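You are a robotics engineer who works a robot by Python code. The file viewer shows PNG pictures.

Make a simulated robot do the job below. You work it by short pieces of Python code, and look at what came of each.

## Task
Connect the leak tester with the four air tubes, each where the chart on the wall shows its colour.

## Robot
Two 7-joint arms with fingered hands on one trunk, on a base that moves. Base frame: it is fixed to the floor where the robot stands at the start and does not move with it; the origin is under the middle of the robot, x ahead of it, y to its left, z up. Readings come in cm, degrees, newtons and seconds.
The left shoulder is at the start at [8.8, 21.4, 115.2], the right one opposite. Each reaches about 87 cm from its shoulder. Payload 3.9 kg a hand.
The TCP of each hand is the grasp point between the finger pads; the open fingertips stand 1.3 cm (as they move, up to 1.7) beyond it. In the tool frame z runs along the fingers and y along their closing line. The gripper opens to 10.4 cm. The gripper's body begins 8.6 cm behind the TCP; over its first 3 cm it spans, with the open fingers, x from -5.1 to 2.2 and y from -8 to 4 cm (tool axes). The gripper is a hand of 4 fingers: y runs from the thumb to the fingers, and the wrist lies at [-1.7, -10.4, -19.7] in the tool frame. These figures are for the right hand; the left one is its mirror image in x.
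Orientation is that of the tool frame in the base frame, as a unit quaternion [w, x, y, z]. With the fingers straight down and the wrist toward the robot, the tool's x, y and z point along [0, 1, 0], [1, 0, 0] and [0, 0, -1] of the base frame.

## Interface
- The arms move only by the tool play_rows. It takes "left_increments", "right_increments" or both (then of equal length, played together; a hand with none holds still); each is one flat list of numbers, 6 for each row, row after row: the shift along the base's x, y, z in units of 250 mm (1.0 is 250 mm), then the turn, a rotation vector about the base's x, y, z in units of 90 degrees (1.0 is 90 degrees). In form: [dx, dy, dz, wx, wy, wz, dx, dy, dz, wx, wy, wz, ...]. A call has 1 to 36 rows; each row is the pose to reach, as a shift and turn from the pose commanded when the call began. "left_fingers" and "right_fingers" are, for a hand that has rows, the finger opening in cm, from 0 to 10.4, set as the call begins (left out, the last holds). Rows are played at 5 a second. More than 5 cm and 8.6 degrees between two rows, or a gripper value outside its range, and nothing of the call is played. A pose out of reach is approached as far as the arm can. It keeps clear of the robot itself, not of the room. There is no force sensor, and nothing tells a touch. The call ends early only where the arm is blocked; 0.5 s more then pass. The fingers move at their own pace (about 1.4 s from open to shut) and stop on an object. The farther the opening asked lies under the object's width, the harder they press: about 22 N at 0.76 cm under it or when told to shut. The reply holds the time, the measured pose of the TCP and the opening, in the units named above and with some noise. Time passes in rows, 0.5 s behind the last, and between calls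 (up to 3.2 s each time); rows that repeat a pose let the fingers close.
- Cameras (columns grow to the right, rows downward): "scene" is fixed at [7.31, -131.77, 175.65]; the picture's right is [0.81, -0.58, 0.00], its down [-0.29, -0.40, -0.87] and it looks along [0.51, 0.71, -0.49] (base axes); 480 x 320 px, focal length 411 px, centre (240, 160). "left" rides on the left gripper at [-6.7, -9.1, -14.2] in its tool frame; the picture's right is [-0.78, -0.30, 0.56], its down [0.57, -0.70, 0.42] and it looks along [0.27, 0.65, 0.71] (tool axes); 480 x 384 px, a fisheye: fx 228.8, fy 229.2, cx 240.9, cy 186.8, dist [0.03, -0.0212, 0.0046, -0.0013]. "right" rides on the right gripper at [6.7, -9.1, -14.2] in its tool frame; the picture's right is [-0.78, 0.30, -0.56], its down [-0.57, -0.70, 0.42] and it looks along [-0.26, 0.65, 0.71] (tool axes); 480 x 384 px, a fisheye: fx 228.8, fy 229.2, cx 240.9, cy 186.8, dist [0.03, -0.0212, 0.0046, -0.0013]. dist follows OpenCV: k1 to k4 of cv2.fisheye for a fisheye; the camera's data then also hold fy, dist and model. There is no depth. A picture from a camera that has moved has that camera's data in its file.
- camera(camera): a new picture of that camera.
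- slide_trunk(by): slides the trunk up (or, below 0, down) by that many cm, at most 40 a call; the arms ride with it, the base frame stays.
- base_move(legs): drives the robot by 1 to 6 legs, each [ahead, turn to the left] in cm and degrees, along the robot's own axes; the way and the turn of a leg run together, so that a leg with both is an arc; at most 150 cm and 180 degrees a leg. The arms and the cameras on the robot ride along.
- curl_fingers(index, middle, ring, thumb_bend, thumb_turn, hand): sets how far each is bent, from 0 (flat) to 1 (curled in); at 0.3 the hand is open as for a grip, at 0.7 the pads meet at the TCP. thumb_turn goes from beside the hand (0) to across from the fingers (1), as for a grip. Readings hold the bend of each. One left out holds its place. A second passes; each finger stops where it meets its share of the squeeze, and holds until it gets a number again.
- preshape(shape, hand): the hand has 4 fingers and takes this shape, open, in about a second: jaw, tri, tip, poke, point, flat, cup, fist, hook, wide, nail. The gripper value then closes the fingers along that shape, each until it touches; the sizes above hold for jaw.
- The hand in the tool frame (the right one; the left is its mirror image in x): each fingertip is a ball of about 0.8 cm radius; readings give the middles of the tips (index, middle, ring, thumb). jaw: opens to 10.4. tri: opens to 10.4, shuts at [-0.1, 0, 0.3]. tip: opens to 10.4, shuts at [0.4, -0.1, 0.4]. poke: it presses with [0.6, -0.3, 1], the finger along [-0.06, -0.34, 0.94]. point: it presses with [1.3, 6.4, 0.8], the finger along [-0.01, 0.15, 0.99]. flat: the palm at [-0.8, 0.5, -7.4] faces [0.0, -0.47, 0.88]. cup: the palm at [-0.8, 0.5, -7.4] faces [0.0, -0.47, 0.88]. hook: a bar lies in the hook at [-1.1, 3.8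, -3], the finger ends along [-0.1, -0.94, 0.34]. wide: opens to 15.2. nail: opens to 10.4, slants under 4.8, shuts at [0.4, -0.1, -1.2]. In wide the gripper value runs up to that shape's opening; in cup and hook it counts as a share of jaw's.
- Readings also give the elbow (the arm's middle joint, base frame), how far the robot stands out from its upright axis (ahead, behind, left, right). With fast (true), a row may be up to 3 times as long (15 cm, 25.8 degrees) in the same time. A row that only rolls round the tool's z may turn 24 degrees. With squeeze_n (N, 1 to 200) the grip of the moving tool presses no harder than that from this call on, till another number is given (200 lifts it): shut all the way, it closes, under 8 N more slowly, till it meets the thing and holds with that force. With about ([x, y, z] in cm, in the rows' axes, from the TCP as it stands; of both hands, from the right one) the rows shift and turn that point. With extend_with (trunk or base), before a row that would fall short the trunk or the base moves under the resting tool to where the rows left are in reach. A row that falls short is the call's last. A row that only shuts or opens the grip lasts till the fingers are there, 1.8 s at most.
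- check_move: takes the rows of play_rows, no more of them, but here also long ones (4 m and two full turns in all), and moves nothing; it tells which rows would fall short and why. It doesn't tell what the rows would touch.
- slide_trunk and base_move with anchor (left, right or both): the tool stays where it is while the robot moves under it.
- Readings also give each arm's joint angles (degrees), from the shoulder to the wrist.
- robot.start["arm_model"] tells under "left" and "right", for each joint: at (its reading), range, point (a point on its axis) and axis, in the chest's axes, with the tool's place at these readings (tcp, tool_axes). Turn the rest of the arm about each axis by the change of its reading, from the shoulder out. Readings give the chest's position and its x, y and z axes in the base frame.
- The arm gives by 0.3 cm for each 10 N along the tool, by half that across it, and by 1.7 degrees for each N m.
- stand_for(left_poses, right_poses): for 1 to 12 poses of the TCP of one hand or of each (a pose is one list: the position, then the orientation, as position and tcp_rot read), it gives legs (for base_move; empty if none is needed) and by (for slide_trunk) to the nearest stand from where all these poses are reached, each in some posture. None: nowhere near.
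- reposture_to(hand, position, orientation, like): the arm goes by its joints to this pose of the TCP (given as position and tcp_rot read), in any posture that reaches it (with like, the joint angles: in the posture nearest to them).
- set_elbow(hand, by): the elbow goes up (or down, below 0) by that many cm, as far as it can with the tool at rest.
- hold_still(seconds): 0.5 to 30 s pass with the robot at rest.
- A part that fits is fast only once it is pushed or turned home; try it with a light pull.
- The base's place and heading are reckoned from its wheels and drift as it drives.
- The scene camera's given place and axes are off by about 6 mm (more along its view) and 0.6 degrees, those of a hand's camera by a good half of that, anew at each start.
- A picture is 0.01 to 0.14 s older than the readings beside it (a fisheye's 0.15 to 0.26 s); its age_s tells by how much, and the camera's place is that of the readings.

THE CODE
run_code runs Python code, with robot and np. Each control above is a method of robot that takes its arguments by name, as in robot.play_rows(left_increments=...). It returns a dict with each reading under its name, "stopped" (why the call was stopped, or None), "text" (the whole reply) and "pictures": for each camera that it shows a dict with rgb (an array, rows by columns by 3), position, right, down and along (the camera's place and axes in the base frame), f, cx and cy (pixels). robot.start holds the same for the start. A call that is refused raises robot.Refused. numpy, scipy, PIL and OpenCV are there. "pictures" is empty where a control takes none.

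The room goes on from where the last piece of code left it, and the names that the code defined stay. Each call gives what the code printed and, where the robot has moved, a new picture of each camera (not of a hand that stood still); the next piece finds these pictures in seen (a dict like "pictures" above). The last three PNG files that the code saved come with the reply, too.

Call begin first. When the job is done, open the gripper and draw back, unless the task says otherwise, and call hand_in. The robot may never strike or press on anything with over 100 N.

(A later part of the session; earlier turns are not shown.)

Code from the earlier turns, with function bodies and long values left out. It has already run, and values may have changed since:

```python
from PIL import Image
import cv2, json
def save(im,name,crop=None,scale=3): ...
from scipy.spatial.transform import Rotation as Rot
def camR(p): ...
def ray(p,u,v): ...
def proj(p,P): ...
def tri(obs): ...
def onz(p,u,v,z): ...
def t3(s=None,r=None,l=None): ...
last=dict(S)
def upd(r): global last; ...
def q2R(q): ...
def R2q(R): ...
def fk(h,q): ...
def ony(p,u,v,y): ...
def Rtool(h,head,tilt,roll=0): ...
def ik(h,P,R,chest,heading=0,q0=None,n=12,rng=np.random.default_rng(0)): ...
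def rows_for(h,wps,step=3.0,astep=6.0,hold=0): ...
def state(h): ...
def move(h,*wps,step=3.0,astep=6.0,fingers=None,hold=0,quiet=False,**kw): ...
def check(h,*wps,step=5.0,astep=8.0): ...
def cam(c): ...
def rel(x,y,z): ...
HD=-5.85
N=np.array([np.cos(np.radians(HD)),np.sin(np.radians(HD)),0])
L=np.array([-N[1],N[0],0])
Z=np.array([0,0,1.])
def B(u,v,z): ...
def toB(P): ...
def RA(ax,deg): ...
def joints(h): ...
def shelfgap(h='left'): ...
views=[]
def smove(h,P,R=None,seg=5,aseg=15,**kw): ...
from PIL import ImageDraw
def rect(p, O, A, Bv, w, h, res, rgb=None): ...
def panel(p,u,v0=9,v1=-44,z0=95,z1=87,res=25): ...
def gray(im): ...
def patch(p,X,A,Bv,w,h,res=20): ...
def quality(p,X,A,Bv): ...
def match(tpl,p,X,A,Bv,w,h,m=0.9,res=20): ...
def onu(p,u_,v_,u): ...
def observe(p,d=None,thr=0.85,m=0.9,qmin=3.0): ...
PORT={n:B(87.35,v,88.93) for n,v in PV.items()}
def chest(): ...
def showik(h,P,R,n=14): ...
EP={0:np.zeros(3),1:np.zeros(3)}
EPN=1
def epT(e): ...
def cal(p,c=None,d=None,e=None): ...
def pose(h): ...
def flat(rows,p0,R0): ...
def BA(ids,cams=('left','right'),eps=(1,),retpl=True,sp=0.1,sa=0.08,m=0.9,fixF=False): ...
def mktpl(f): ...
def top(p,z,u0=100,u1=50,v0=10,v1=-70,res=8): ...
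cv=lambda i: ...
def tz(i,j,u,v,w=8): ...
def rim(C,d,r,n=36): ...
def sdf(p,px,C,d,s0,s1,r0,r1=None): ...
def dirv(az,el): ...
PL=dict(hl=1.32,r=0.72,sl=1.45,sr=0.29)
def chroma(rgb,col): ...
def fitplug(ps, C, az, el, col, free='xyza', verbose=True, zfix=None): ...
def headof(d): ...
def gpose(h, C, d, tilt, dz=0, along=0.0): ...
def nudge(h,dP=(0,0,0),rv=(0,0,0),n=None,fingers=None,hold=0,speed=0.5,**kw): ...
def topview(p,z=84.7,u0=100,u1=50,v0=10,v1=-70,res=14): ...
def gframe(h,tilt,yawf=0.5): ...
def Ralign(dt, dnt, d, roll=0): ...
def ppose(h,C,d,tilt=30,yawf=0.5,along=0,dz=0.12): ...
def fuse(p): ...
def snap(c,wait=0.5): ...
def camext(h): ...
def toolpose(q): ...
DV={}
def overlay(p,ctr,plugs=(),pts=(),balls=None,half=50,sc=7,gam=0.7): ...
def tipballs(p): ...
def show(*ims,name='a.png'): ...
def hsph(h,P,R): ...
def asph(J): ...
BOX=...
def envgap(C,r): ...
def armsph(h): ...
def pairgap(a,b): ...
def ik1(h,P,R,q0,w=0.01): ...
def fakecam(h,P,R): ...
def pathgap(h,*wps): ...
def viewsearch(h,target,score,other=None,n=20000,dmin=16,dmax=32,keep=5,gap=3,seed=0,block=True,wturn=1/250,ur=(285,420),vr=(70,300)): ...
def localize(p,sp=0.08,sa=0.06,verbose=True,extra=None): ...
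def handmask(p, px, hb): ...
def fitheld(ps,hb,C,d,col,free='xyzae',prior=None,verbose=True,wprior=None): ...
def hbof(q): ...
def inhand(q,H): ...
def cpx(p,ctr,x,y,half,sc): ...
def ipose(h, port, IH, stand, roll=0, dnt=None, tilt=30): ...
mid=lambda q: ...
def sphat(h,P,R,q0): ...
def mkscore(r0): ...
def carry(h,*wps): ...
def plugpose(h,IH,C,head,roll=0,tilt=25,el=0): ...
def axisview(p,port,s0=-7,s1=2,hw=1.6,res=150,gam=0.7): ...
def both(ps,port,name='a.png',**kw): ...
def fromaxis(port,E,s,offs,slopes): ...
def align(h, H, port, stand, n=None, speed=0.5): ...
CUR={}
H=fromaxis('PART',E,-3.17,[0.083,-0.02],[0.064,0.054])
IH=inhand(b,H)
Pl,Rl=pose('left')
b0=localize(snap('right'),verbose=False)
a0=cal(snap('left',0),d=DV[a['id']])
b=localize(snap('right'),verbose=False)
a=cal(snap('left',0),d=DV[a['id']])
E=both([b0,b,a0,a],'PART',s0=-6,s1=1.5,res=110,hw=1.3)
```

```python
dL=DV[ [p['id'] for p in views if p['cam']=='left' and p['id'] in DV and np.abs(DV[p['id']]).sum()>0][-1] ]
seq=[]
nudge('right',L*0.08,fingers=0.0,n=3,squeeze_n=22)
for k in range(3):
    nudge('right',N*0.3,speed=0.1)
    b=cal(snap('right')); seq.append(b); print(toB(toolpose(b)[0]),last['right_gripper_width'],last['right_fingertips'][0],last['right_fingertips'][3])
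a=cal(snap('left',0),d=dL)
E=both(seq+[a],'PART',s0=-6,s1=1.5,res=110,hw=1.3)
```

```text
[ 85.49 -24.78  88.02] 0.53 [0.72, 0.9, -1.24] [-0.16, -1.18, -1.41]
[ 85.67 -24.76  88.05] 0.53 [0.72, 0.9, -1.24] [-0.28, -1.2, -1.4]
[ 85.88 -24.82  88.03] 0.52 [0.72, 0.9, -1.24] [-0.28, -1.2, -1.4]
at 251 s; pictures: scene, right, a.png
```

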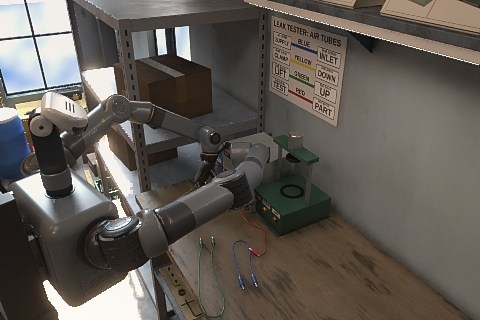

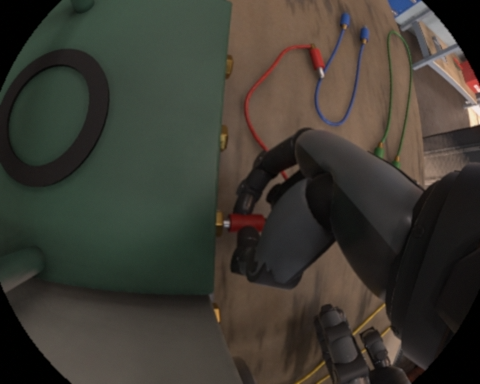

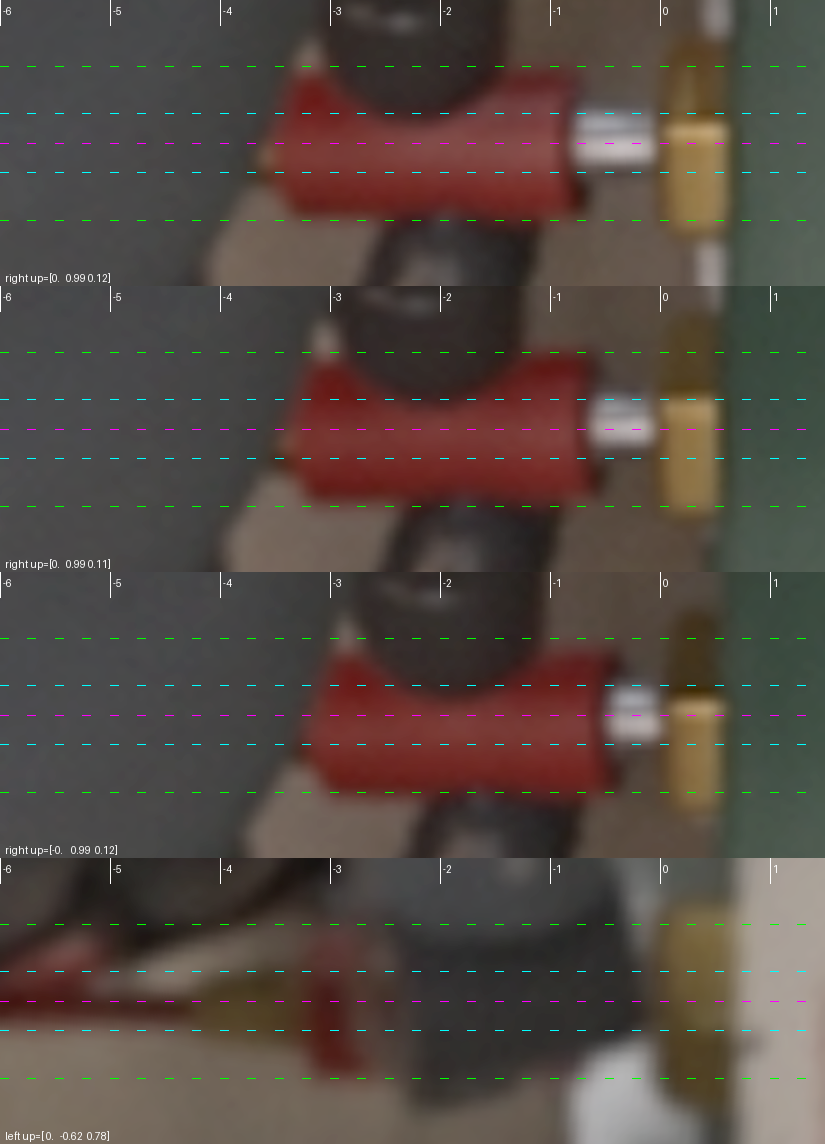

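```python
seq=[]
for k in range(3):
    nudge('right',N*0.25+(L*0.05 if k==0 else 0),speed=0.1)
    b=cal(snap('right')); seq.append(b); print(toB(toolpose(b)[0]),last['right_gripper_width'],last['right_fingertips'][0],last['right_fingertips'][3])
a=cal(snap('left',0),d=dL)
E=both(seq+[a],'PART',s0=-6,s1=1.5,res=110,hw=1.3)
```

```text
[ 85.86 -24.71  88.01] 0.52 [0.72, 0.9, -1.24] [-0.28, -1.2, -1.4]
[ 86.29 -24.81  88.06] 0.47 [0.72, 0.9, -1.24] [-0.33, -1.12, -1.37]
[ 86.42 -24.82  88.  ] 0.48 [0.72, 0.9, -1.24] [-0.33, -1.12, -1.37]
at 255 s; pictures: scene, right, a.png
```

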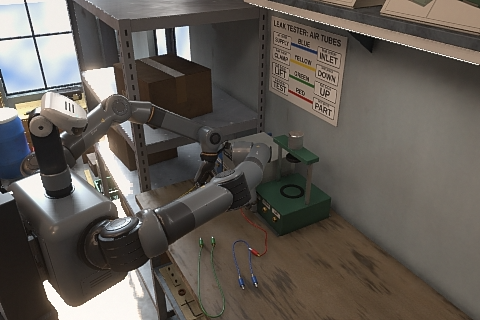

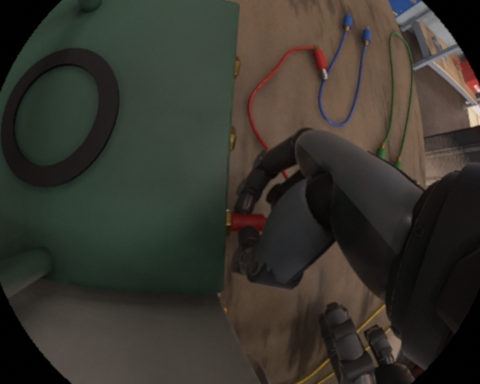

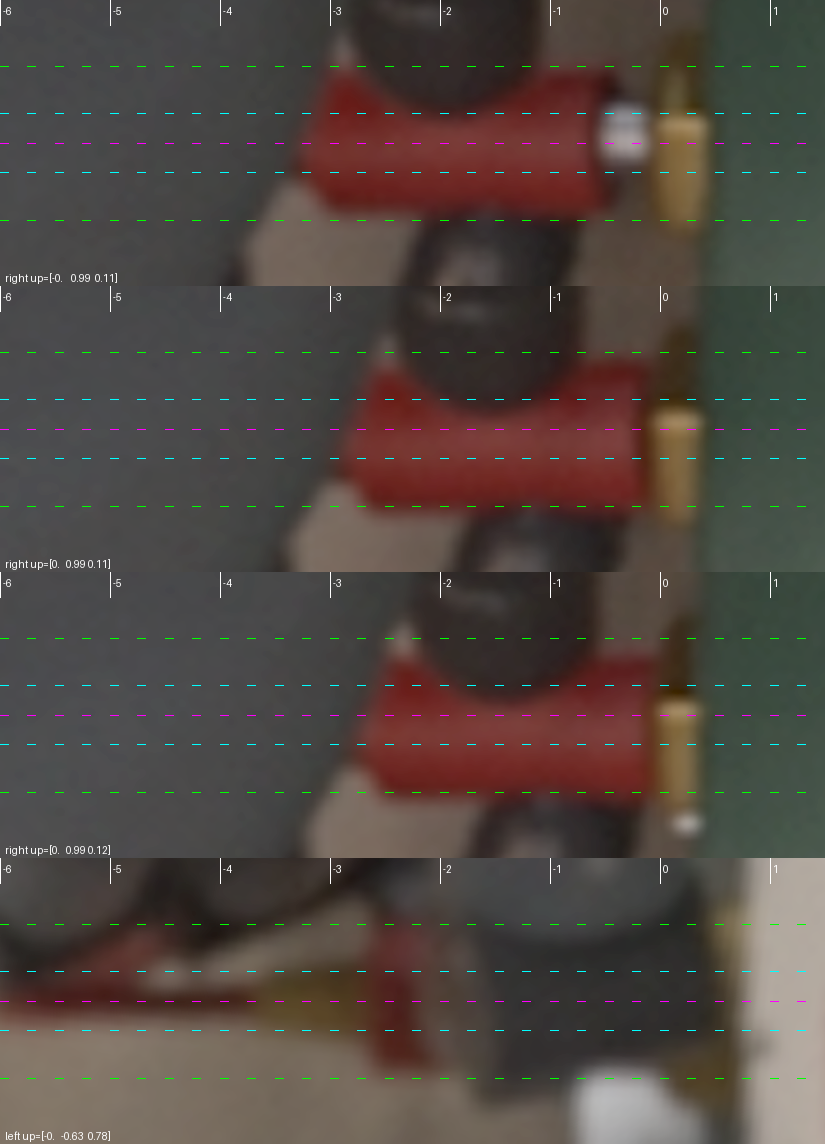

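```python
seq=[]
for dn in (0.2,-0.65,-0.4):
    nudge('right',N*dn,speed=0.15)
    b=cal(snap('right')); a=cal(snap('left',0),d=dL); seq+= [a]; print(toB(toolpose(b)[0]),last['right_gripper_width'],last['right_fingertips'][0],last['right_fingertips'][3])
E=both(seq+[b],'PART',s0=-6,s1=1.5,res=110,hw=1.3)
```

```text
[ 86.55 -24.77  88.  ] 0.47 [0.72, 0.9, -1.24] [-0.4, -1.1, -1.42]
[ 86.36 -24.75  88.05] 0.47 [0.72, 0.9, -1.24] [-0.29, -1.08, -1.39]
[ 86.34 -24.7   88.02] 0.49 [0.72, 0.9, -1.24] [-0.24, -1.23, -1.41]
at 259 s; pictures: scene, a.png
```

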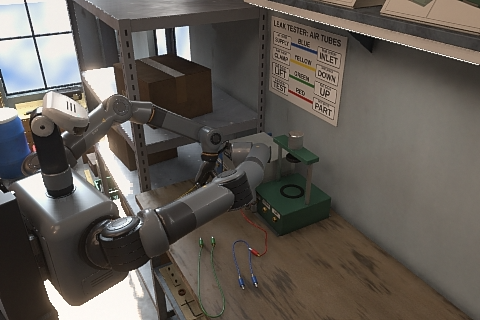

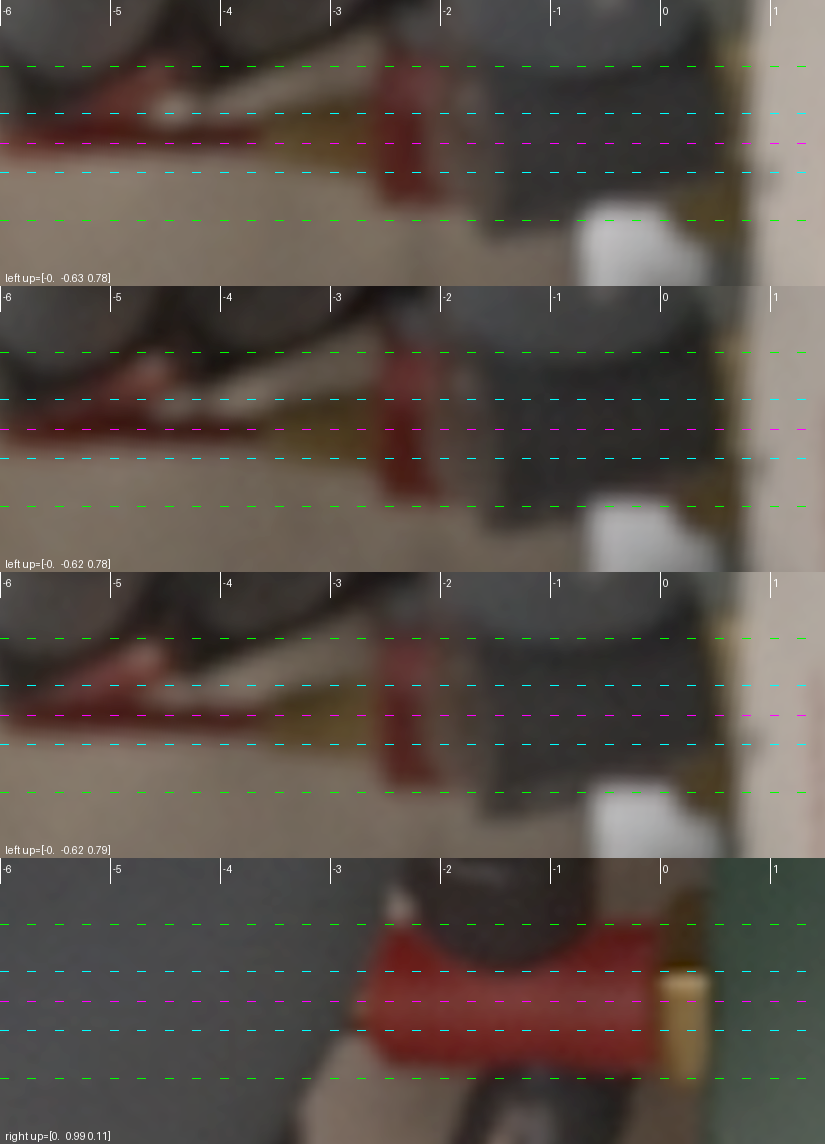

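```python
nudge('right',-N*0.15,speed=0.15)
a1=cal(snap('left'),d=dL)
nudge('right',N*0.3,speed=0.15)
nudge('right',fingers=2.8,n=5)
up=-pose('right')[1]@gframe('right',25,1)[1]; print(toB(up))
nudge('right',up*3-N*1.0,speed=0.6)
nudge('right',Z*3-N*5,speed=1.5)
b=localize(snap('right')); a=localize(snap('left',0))
E=both([a1,b,a],'PART',s0=-6,s1=1.5,res=110,hw=1.3)
Image.fromarray(topview(b,u0=90,u1=55,v0=-10,v1=-65,res=20)).save('b.png')
```

```text
[ 0.08 -0.5   0.86]
loc right [-0.07 -0.   -0.14  0.   -0.02 -0.  ] ['ring'] rms 0.01
loc left [ 0.06 -0.02 -0.05  0.    0.01 -0.  ] ['LIFT'] rms 0.01
at 265 s; pictures: scene, right, a.png, b.png
```

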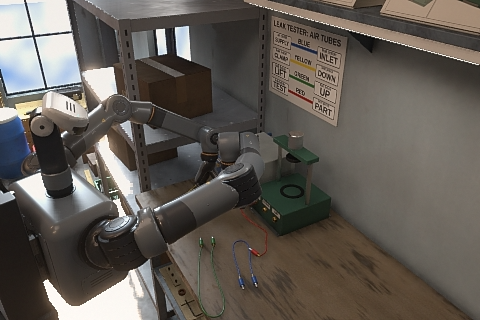

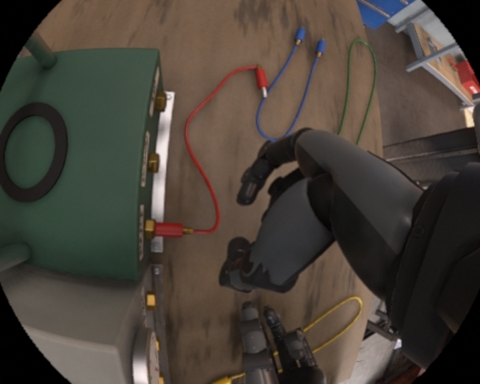

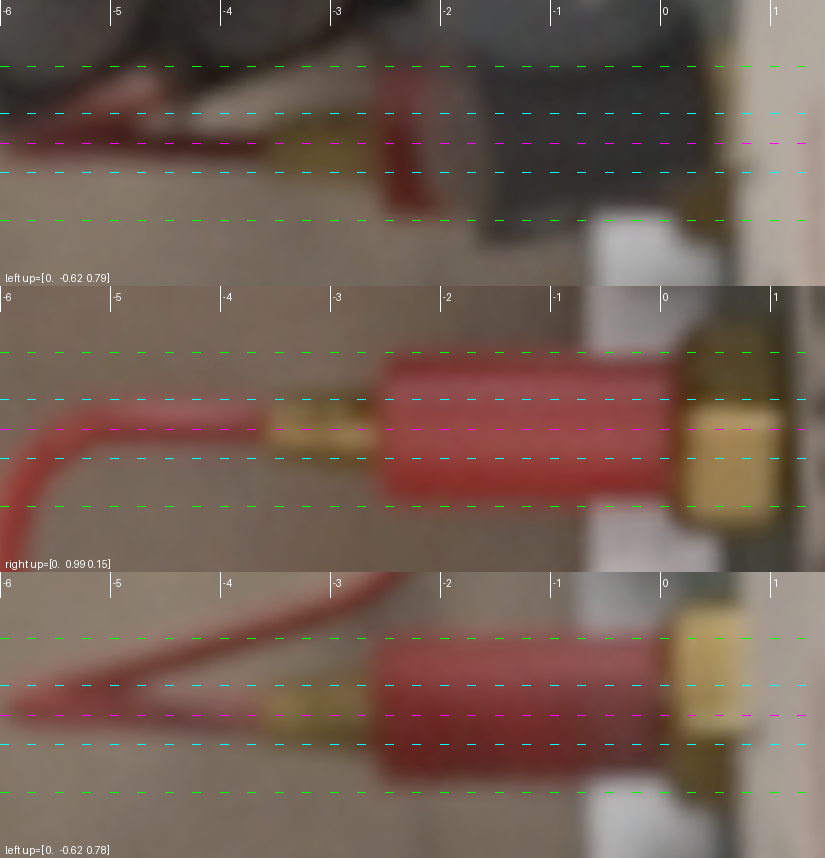

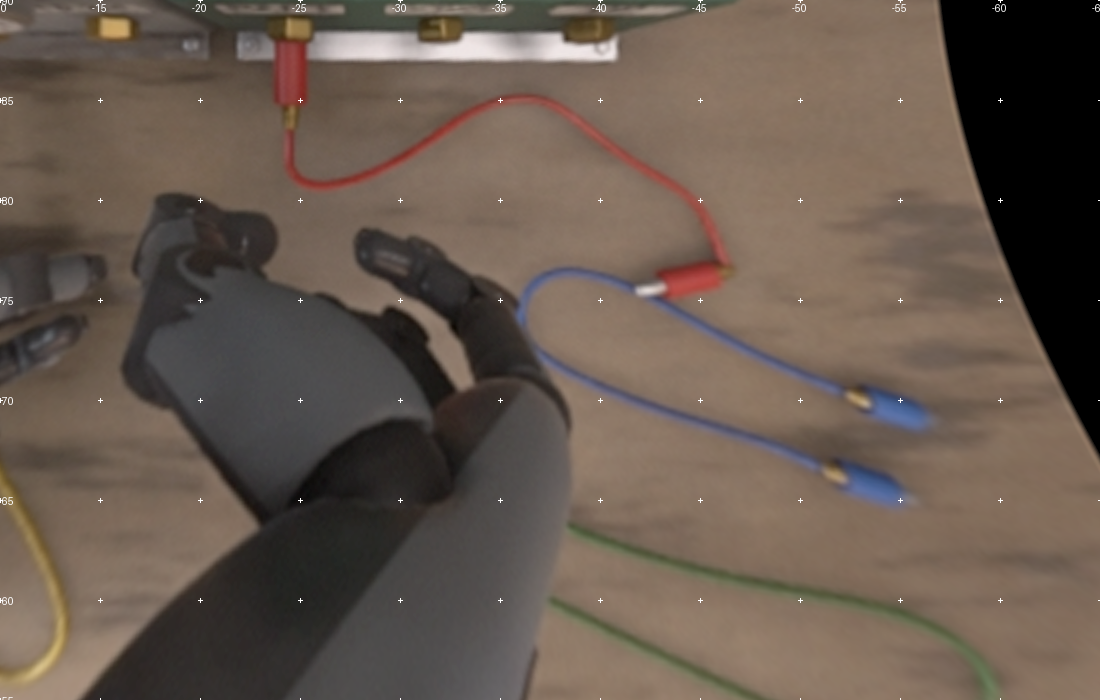

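```python
# shelf board's top edge: corner at the front upright and a point of the rear upright
X,e=tri([(cv(2),228/3,268/3),(cv(3),125/3,392/3),(cv(4),105/2,97/2)]); print('shelf front',toB(X),e)
X,e=tri([(cv(2),1055/3,40/3),(cv(3),1230/3,75/3),(cv(4),765/2,138/2)]); print('shelf rear',toB(X),e)
X,e=tri([(cv(2),372/3,155/3),(cv(3),328/3,203/3),(cv(4),246/2,50/2)]); print('box corner',toB(X),e)
X,e=tri([(cv(2),803/3,145/3),(cv(3),1000/3,243/3),(cv(4),620/2,162/2)]); print('tester corner',toB(X),e)
IHr=IH
for roll in (20,30,40):
    P,R=ipose('right','TEST',IHr,-1.4,roll,tilt=25); oth=sphat('right',P,R,[98,23,-96,59,-97,106,-19.])
P,R=ipose('right','TEST',IHr,1,30,tilt=25); oth=sphat('right',P,R,[98,23,-96,59,-97,106,-19.])
tgt=PORT['TEST']-N*1.5; r0=tgt-fakecam('right',P,R)['position']; r0-=N*(r0@N); r0/=np.linalg.norm(r0)
def mkscore(r0,fmax=0.3,fmin=0.03):
    def sc(dw,d):
        f=dw@N
        if f<fmin or f>fmax: return None
        w=dw-N*f; s=np.linalg.norm(np.cross(w,r0))
        return s-d/50 if s>0.45 else None
    return sc
V=viewsearch('left',tgt,mkscore(r0),other=oth,n=80000,gap=2.5,keep=8,dmin=14,dmax=30,ur=(290,440),vr=(50,340),wturn=1/400)
```

```text
shelf front [ 60.42  10.41 102.84] [ 0.33 -0.01 -0.2  -0.12 -0.1   0.12]
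shelf rear [110.6   10.56 102.95] [ 0.2  -1.56  0.56  0.63 -1.13  0.4 ]
box corner [ 67.68  22.11 103.07] [-0.24  0.34 -0.18 -0.33  0.34  0.23]
tester corner [ 88.8    1.81 100.63] [-0.06  0.27 -0.25 -0.14  0.4   0.07]
right q [  94.   -2. -101.    4.  -76.   95.  -20.] err 0.56 margin 2 wrist [ 82. -14. 110.] cam [ 90.6 -16.9 105.4] env [-0.4  1.9  2.8  2.3 -0.5 -0.7  0.6  1.1  4.8  2.7]
right q [ 91.  13. -87.  28. -83.  87. -11.] err 0.00 margin 26 wrist [ 82. -17. 110.] cam [ 90.6 -19.8 105.3] env [-0.4  1.9  3.   2.6 -0.7 -0.7  0.6  1.3  5.2  2.6]
right q [ 87.  23. -82.  42. -82.  80.  -8.] err 0.00 margin 35 wrist [ 82. -21. 110.] cam [ 90.6 -22.6 104.7] env [-0.4  1.9  3.2  3.  -0.8 -0.7  1.   1.3  5.1  2.3]
right q [ 91.  18. -88.  39. -83.  87.  -5.] err 0.00 margin 28 wrist [ 80. -17. 110.] cam [ 88.2 -19.8 105.3] env [1.9 3.2 4.  4.8 1.3 1.7 3.  3.4 6.5 2.6]
at 265 s; pictures: none, as the robot has not moved
```

```python
BOX[5]=[55.8,118,10.0,120,0,150]
def shelfgap(h='left'):
    J=joints(h); pts=np.concatenate([np.linspace(J[1],J[3],10),np.linspace(J[3],J[5],10)]); b=toB(pts)
    return np.hypot(np.maximum(55.8-b[:,0],0),np.maximum(9.5-b[:,1],0)).min()
def side(p,v,u0=68,u1=92,z0=112,z1=83,res=25):
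    im=rect(p,B(u0,v,z0),N,-Z,u1-u0,z0-z1,res); im=Image.fromarray((255*(im/255.)**.55).astype(np.uint8)); d=ImageDraw.Draw(im)
    for u in range(u0,u1+1,2):
        d.text(((u-u0)*res-5,0),str(u))
        for z in range(z1+1,z0,2): x,y=(u-u0)*res,(z0-z)*res; d.line([x-2,y,x+2,y],fill=(255,255,0))
    for z in range(z1+1,z0,2): d.text((0,(z0-z)*res-5),str(z))
    return np.array(im)
show(side(a1,-23),side(a,-25))
save(a1,'b.png',scale=3)
```

```text
at 265 s; pictures: a.png, b.png
```

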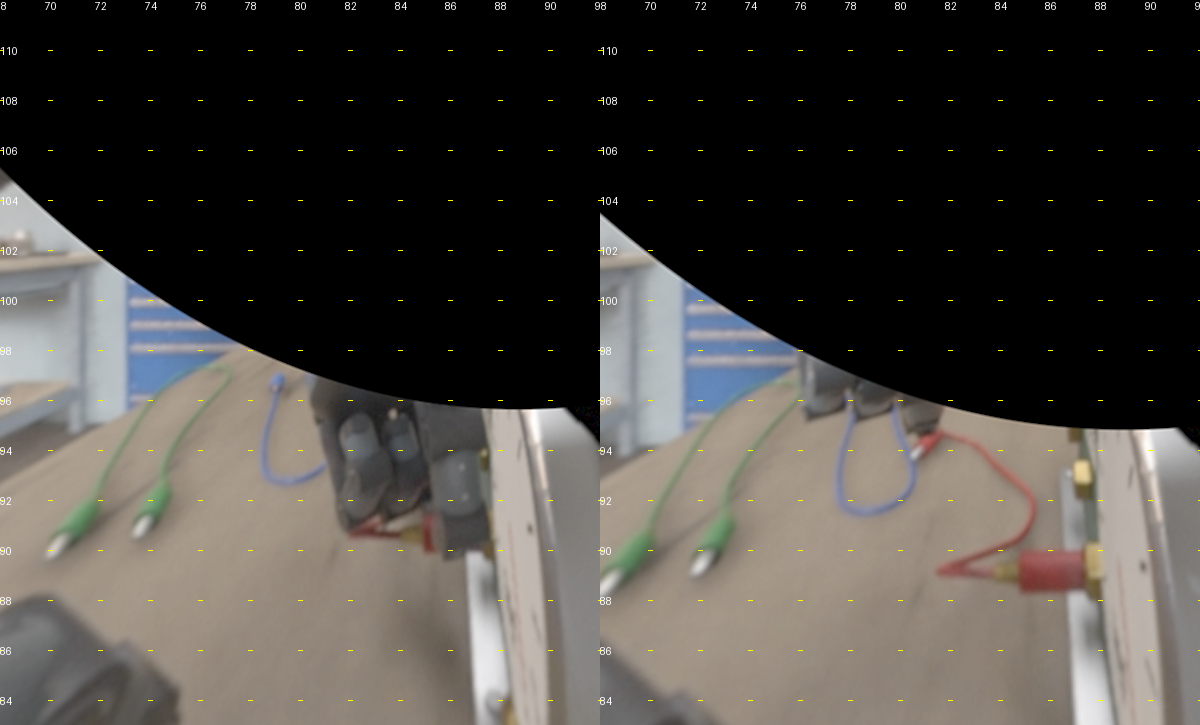

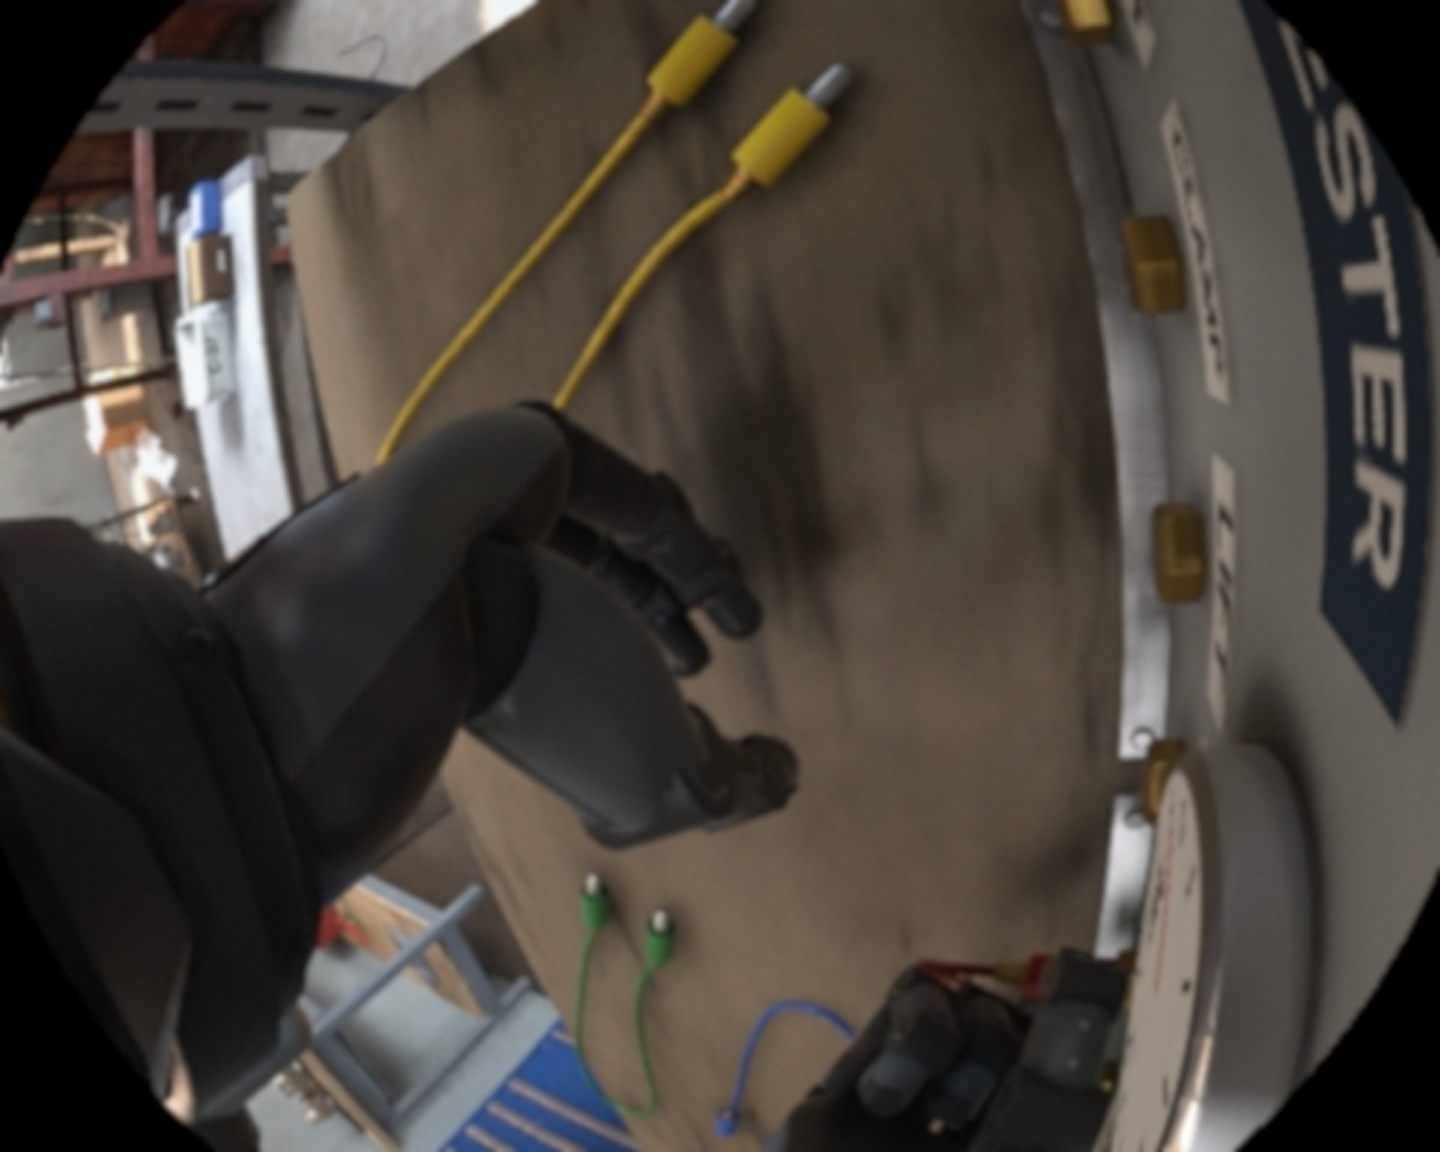

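```python
Pl,Rl=pose('left')
g=pathgap('left',(B(70,-13,96),Rl),(B(66,-10,101),Rtool('left',HD-40,10)))
smove('left',B(70,-13,96),Rl); smove('left',B(66,-10,101),Rtool('left',HD-40,10))
upd(robot.preshape(shape='tip',hand='right'))
smove('right',B(77,-42,95),Rtool('right',HD+30,10),seg=12,aseg=30,fingers=2.4)
pa=localize(snap('right'))
smove('right',B(76,-51,91),Rtool('right',HD+60,10),seg=12,aseg=30)
pb=localize(snap('right'))
show(*[topview(p,z=84.25,u0=90,u1=65,v0=-25,v1=-55,res=23) for p in (pa,pb)])
```

```text
path min: hand-env, arm-env, other arm, joint margin, -ik err [ 4.35  3.15  3.4  23.65 -0.  ] end q [ 112.   78.  -97.  120. -104.   77.  -75.]
left p=[ 68.28 -20.34  95.97] w=2.98 q=[ 122.   53. -139.   84.  -27.   72.  -59.] elbow=[ 42.  -3. 131.] chestz=112.83 gap 11.2
left p=[ 64.64 -16.61 101.13] w=2.98 q=[ 136.   72. -124.  119.  -96.   64.  -72.] elbow=[ 33.   2. 135.] chestz=112.7 gap 18.7
right p=[ 72.38 -49.47  95.04] w=2.43 q=[ 110.   64. -106.  106. -100.   90.  -40.] elbow=[ 52. -72. 128.] chestz=112.7 gap 45.2
loc right [-0.09  0.   -0.01  0.01 -0.03 -0.06] ['DOWN', 'UP', 'ring'] rms 0.09
right p=[ 70.48 -58.47  91.04] w=2.43 q=[ 109.   93. -115.  125. -119.   67.  -69.] elbow=[ 43. -83. 125.] chestz=112.77 gap 59.8
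loc right [ 0.02  0.06 -0.01  0.01 -0.02 -0.05] ['DOWN', 'UP', 'ring'] rms 0.12
at 284 s; pictures: scene, right, left, a.png
```

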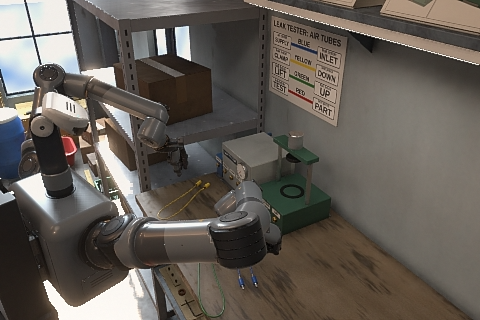

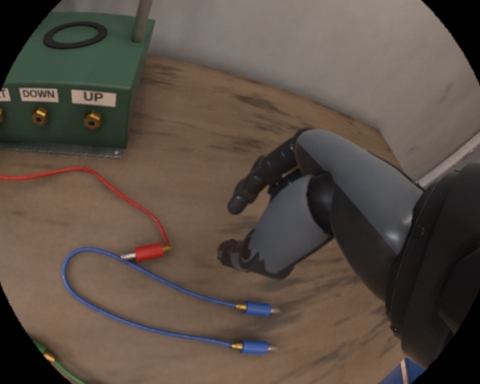

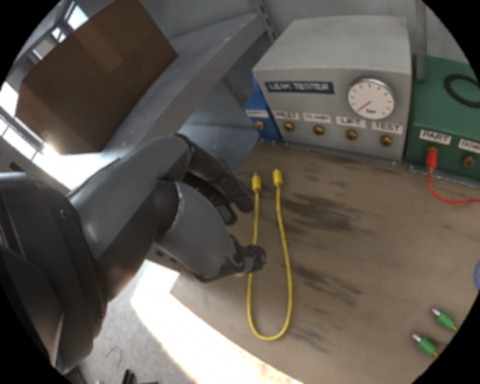

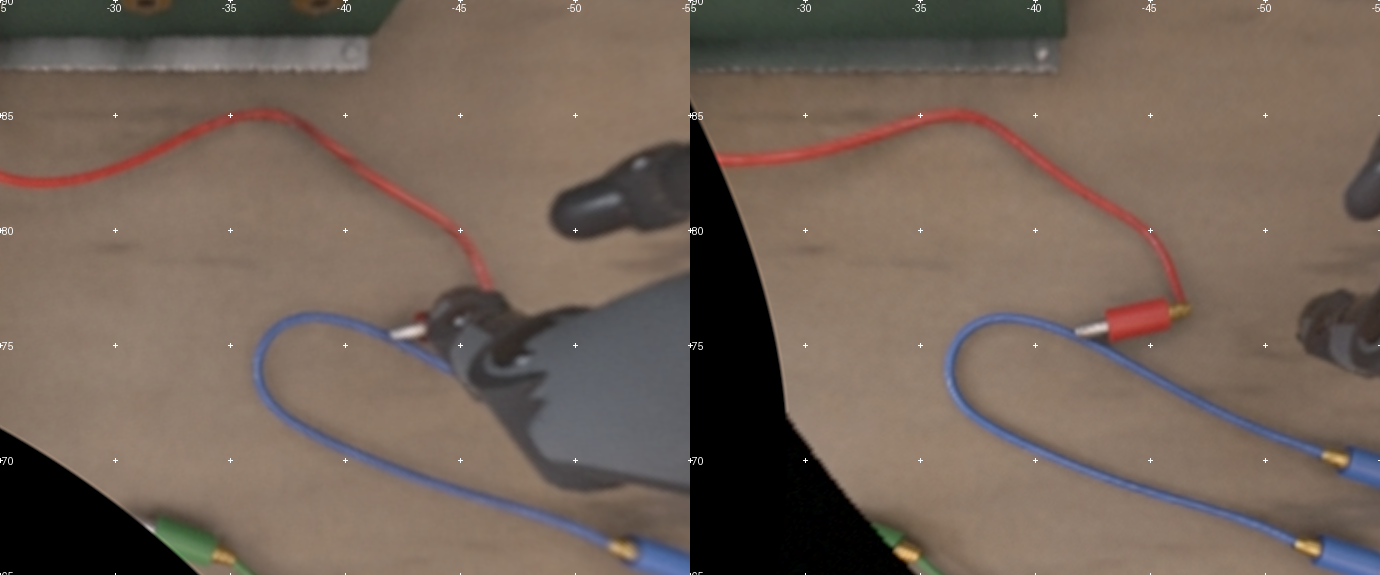

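```python
TIP=(np.array([0.82,1.2,0.38]),np.array([0,-1.47,0.28])); NAIL=(np.array([0.86,1.15,-1.22]),np.array([0,-1.35,-1.28]))
TI,TT=TIP
P,R=ppose('right',B(80.75,-43.7,84.2),dirv(HD+58,0),tilt=5,yawf=0.3,dz=0.78); print(toB(P))
smove('right',P+Z*3,R,seg=12,fingers=2.0)
smove('right',P+Z*0.4,R,step=0.7)
q=localize(snap('right')); tp,tR=toolpose(q); print(toB(tp),[toB(b[0]) for b in tipballs(q)])
nudge('right',P-tp-Z*0.05)
q=localize(snap('right')); tp,tR=toolpose(q); print(toB(tp),[toB(b[0]) for b in tipballs(q)])
nudge('right',fingers=0.0,n=8,squeeze_n=6)
q1=localize(snap('right')); print(last['right_gripper_width'])
nudge('right',Z*3,speed=0.6)
q2=localize(snap('right')); print(last['right_gripper_width'])
show(*[overlay(x,toolpose(x)[0],half=70,sc=3) for x in (q,q1,q2)])
```

```text
[ 80.59 -44.13  85.27]
right p=[ 75.56 -52.04  88.08] w=1.9 q=[ 105.   67. -112.  106. -112.   73.  -60.] elbow=[ 53. -74. 125.] chestz=112.72 gap 50.1
right p=[ 75.81 -52.19  85.43] w=1.94 q=[ 102.   64. -112.  104. -114.   72.  -58.] elbow=[ 53. -73. 124.] chestz=112.64 gap 50.2
loc right [-0.01  0.06 -0.05 -0.01 -0.01  0.  ] ['DOWN', 'UP'] rms 0.02
[ 80.67 -44.14  85.49] [array([ 82.56, -44.47,  85.21]), array([ 79.18, -43.  ,  85.08])]
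loc right [-0.1   0.07 -0.1  -0.01 -0.02  0.  ] ['DOWN', 'UP'] rms 0.02
[ 80.56 -44.17  85.31] [array([ 82.45, -44.49,  85.03]), array([ 79.06, -43.03,  84.9 ])]
loc right [-0.1   0.07 -0.1  -0.01 -0.02 -0.  ] ['DOWN', 'UP'] rms 0.02
0.01
loc right [-0.07 -0.03  0.04 -0.   -0.02 -0.04] ['DOWN', 'UP', 'ring'] rms 0.09
0.01
at 293 s; pictures: scene, right, a.png
```

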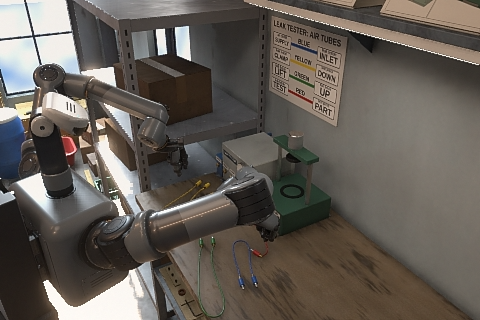

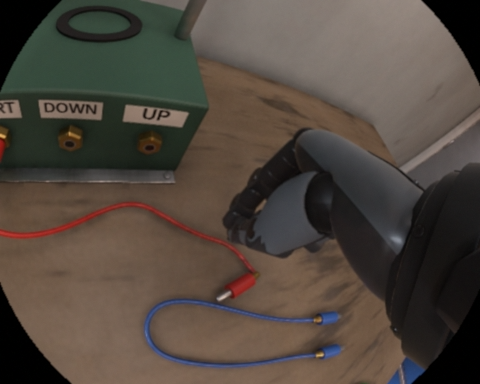

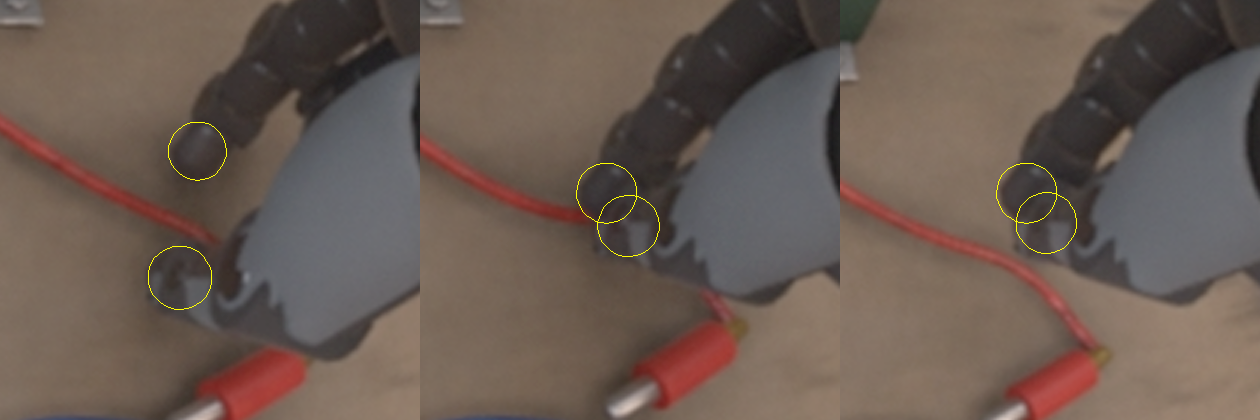

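```python
nudge('right',fingers=1.6,n=2)
smove('right',B(77.5,-49.5,89),ppose('right',B(0,0,0),dirv(HD+100,0),tilt=10,yawf=0.8)[1],seg=12,aseg=30)
pb=localize(snap('right'))
T2=fitplug([pb,q2],B(76.2,-44.5,84.7),HD+102,0,'red','xyza')
P,R=ppose('right',*T2,tilt=10,yawf=0.8,along=-0.4,dz=0.3); print(toB(P),last['right_gripper_width'])
im=topview(pb,z=84.3,u0=82,u1=70,v0=-39,v1=-52,res=50)
for t in (np.array([0.85,1.4,0.4]),np.array([0,-1.68,0.3])):
    c=toB(P+R@t); cv2.circle(im,(int((-39-c[1])*50),int((82-c[0])*50)),38,(255,255,0),1)
show(im)
```

```text
right p=[ 71.98 -57.02  88.84] w=1.39 q=[ 104.   95. -116.  120. -116.   45.  -99.] elbow=[ 42. -84. 124.] chestz=112.64 gap 63.3
loc right [-0.03  0.07 -0.13  0.01 -0.04 -0.03] ['TEST', 'PART', 'DOWN', 'UP'] rms 0.14
red B [ 76.28 -45.11  84.57] head 105.3 el 0.0 hl 1.27 r 0.68 rms 0.16
[ 76.54 -45.96  85.13] 1.39
at 297 s; pictures: scene, right, a.png
```

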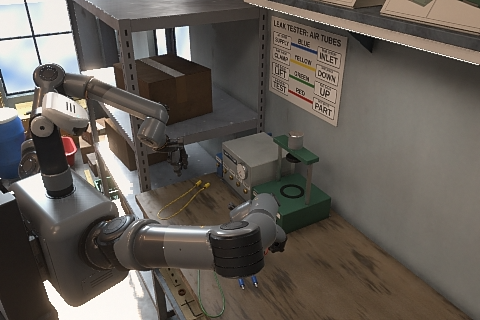

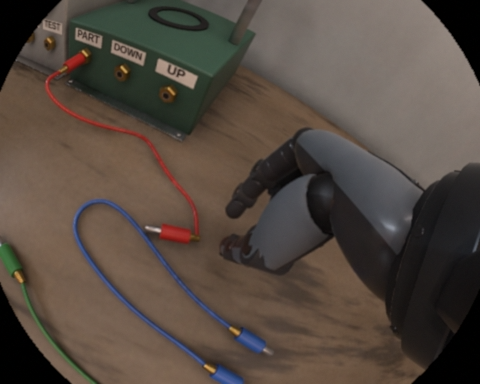

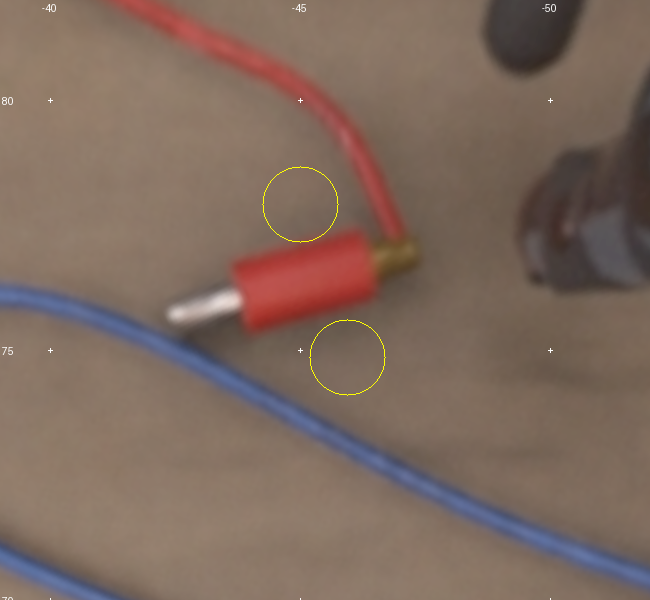

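```python
def touchdown(h,P,R,press=0.08):
    smove(h,P+Z*2.5,R,seg=10,aseg=30)
    smove(h,P+Z*1.3,R,step=0.7)
    q=localize(snap(h),verbose=False); tp,tR=toolpose(q)
    nudge(h,P+Z*0.45-tp,np.degrees(Rot.from_matrix(R@tR.T).as_rotvec()),speed=0.4)
    q=localize(snap(h),verbose=False); tp,tR=toolpose(q)
    nudge(h,P-Z*press-tp,speed=0.25)
    q=localize(snap(h),verbose=False); tp,tR=toolpose(q); print('down',toB(tp-P),[toB(b[0]) for b in tipballs(q)]); return q
smove('left',B(63,-6,115),None,seg=8)
T2=(T2[0]*[1,1,0]+Z*84.68,T2[1]); T2=fitplug([pb],T2[0],headof(T2[1]),0,'red','xya')
P,R=ppose('right',*T2,tilt=10,yawf=0.8,along=-0.15,dz=0.27)
q=touchdown('right',P,R)
nudge('right',fingers=0.0,n=6,squeeze_n=10)
q1=localize(snap('right'),verbose=False); print(last['right_gripper_width'])
nudge('right',Z*1.5,speed=0.4)
q2=localize(snap('right'),verbose=False); print(last['right_gripper_width'])
show(*[overlay(x,toolpose(x)[0],half=45,sc=5) for x in (q,q1,q2)])
```

```text
left p=[ 62.09 -12.46 114.96] w=2.98 q=[ 146.   88. -117.  114.  -86.   81.  -95.] elbow=[ 25.   6. 133.] chestz=112.62 gap 18.7
red B [ 76.22 -45.08  84.68] head 105.0 el 0.0 hl 1.27 r 0.68 rms 0.07
right p=[ 71.38 -53.08  87.77] w=1.39 q=[ 104.   89. -116.  120. -119.   44.  -95.] elbow=[ 44. -82. 124.] chestz=112.65 gap 60.3
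right p=[ 71.41 -53.32  86.47] w=1.39 q=[ 103.   88. -116.  120. -120.   42.  -94.] elbow=[ 45. -82. 124.] chestz=112.65 gap 60.7
down [-0.    0.09  0.11] [array([ 77.85, -44.7 ,  85.05]), array([ 74.73, -45.63,  85.04])]
0.88
0.89
at 308 s; pictures: scene, right, left, a.png
```

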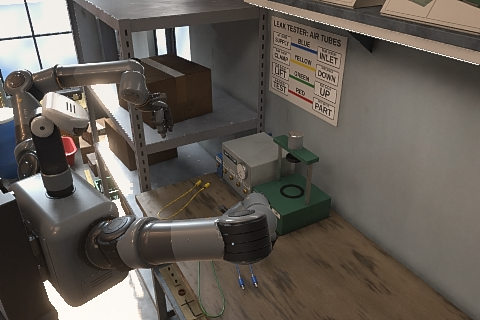

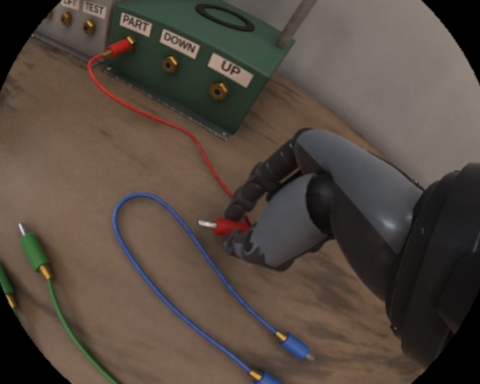

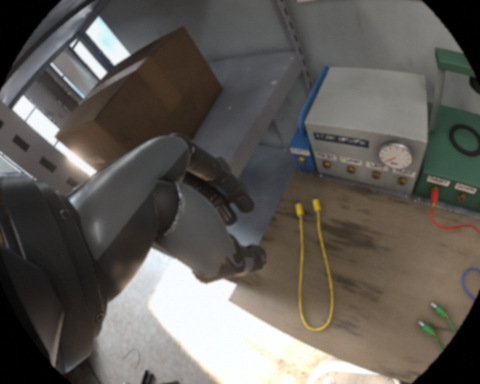

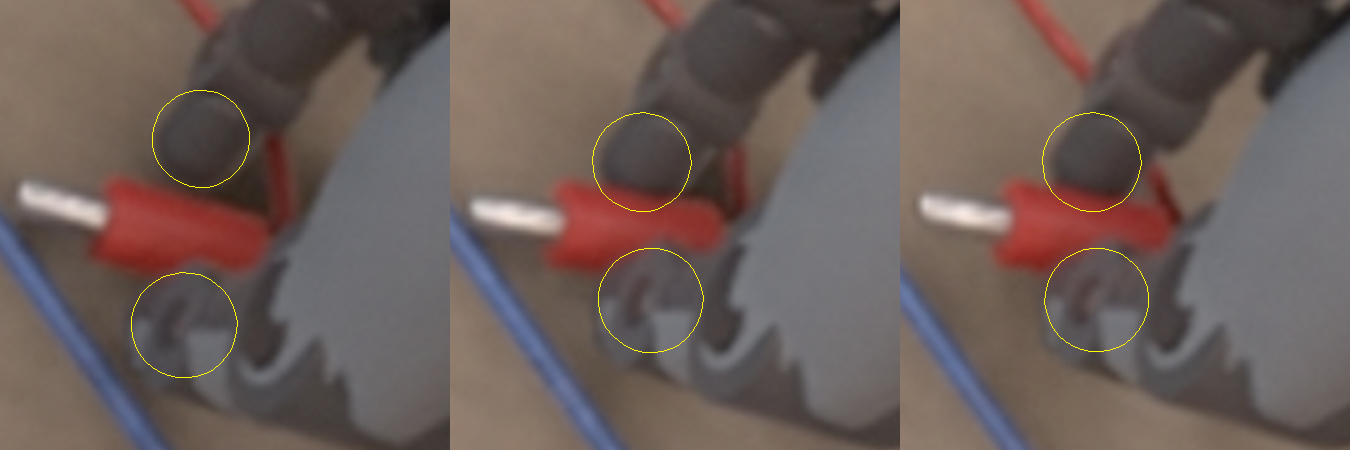

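```python
dt,dnt,m=gframe('right',10,1.0); IHt=(m+dnt*0.33,dt)
carry('right',plugpose('right',IHt,B(77,-38,87.5),70,tilt=10),plugpose('right',IHt,B(76,-30,87.5),35,tilt=10),plugpose('right',IHt,B(75.5,-22,87),12,tilt=10))
q=localize(snap('right')); tp,tR=toolpose(q)
P,R=plugpose('right',IHt,B(75.5,-22,84.75),12,tilt=10)
nudge('right',Z*(P-tp)[2],speed=0.5)
nudge('right',fingers=2.4,n=4)
nudge('right',Z*4,speed=1)
smove('right',B(72,-31,93),Rtool('right',HD+35,10),seg=12,aseg=30)
pa=localize(snap('right'))
show(topview(pa,z=84.4,u0=90,u1=60,v0=-5,v1=-50,res=25))
```

```text
right p=[ 72.38 -46.25  88.16] w=0.88 q=[ 104.   62. -107.  110. -112.   76.  -50.] elbow=[ 54. -72. 125.] chestz=112.52 gap 45.9
right p=[ 71.96 -37.83  88.08] w=0.87 q=[ 100.   36. -100.   84.  -96.   97.  -24.] elbow=[ 58. -59. 121.] chestz=112.52 gap 31.8
right p=[ 72.53 -29.41  87.6 ] w=0.83 q=[ 97.  13. -97.  49. -88. 107. -15.] elbow=[ 56. -49. 116.] chestz=112.52 gap 21.1
loc right [-0.08 -0.04  0.04  0.06  0.02  0.01] ['TEST', 'PART', 'DOWN', 'UP'] rms 0.36
right p=[ 68.35 -38.29  93.07] w=2.33 q=[ 110.   44. -102.  101.  -97.   93.  -32.] elbow=[ 56. -63. 127.] chestz=112.72 gap 35.3
loc right [-0.09  0.07 -0.07 -0.04 -0.   -0.01] ['TEST', 'PART', 'DOWN', 'UP', 'ring'] rms 0.14
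at 324 s; pictures: scene, right, a.png
```

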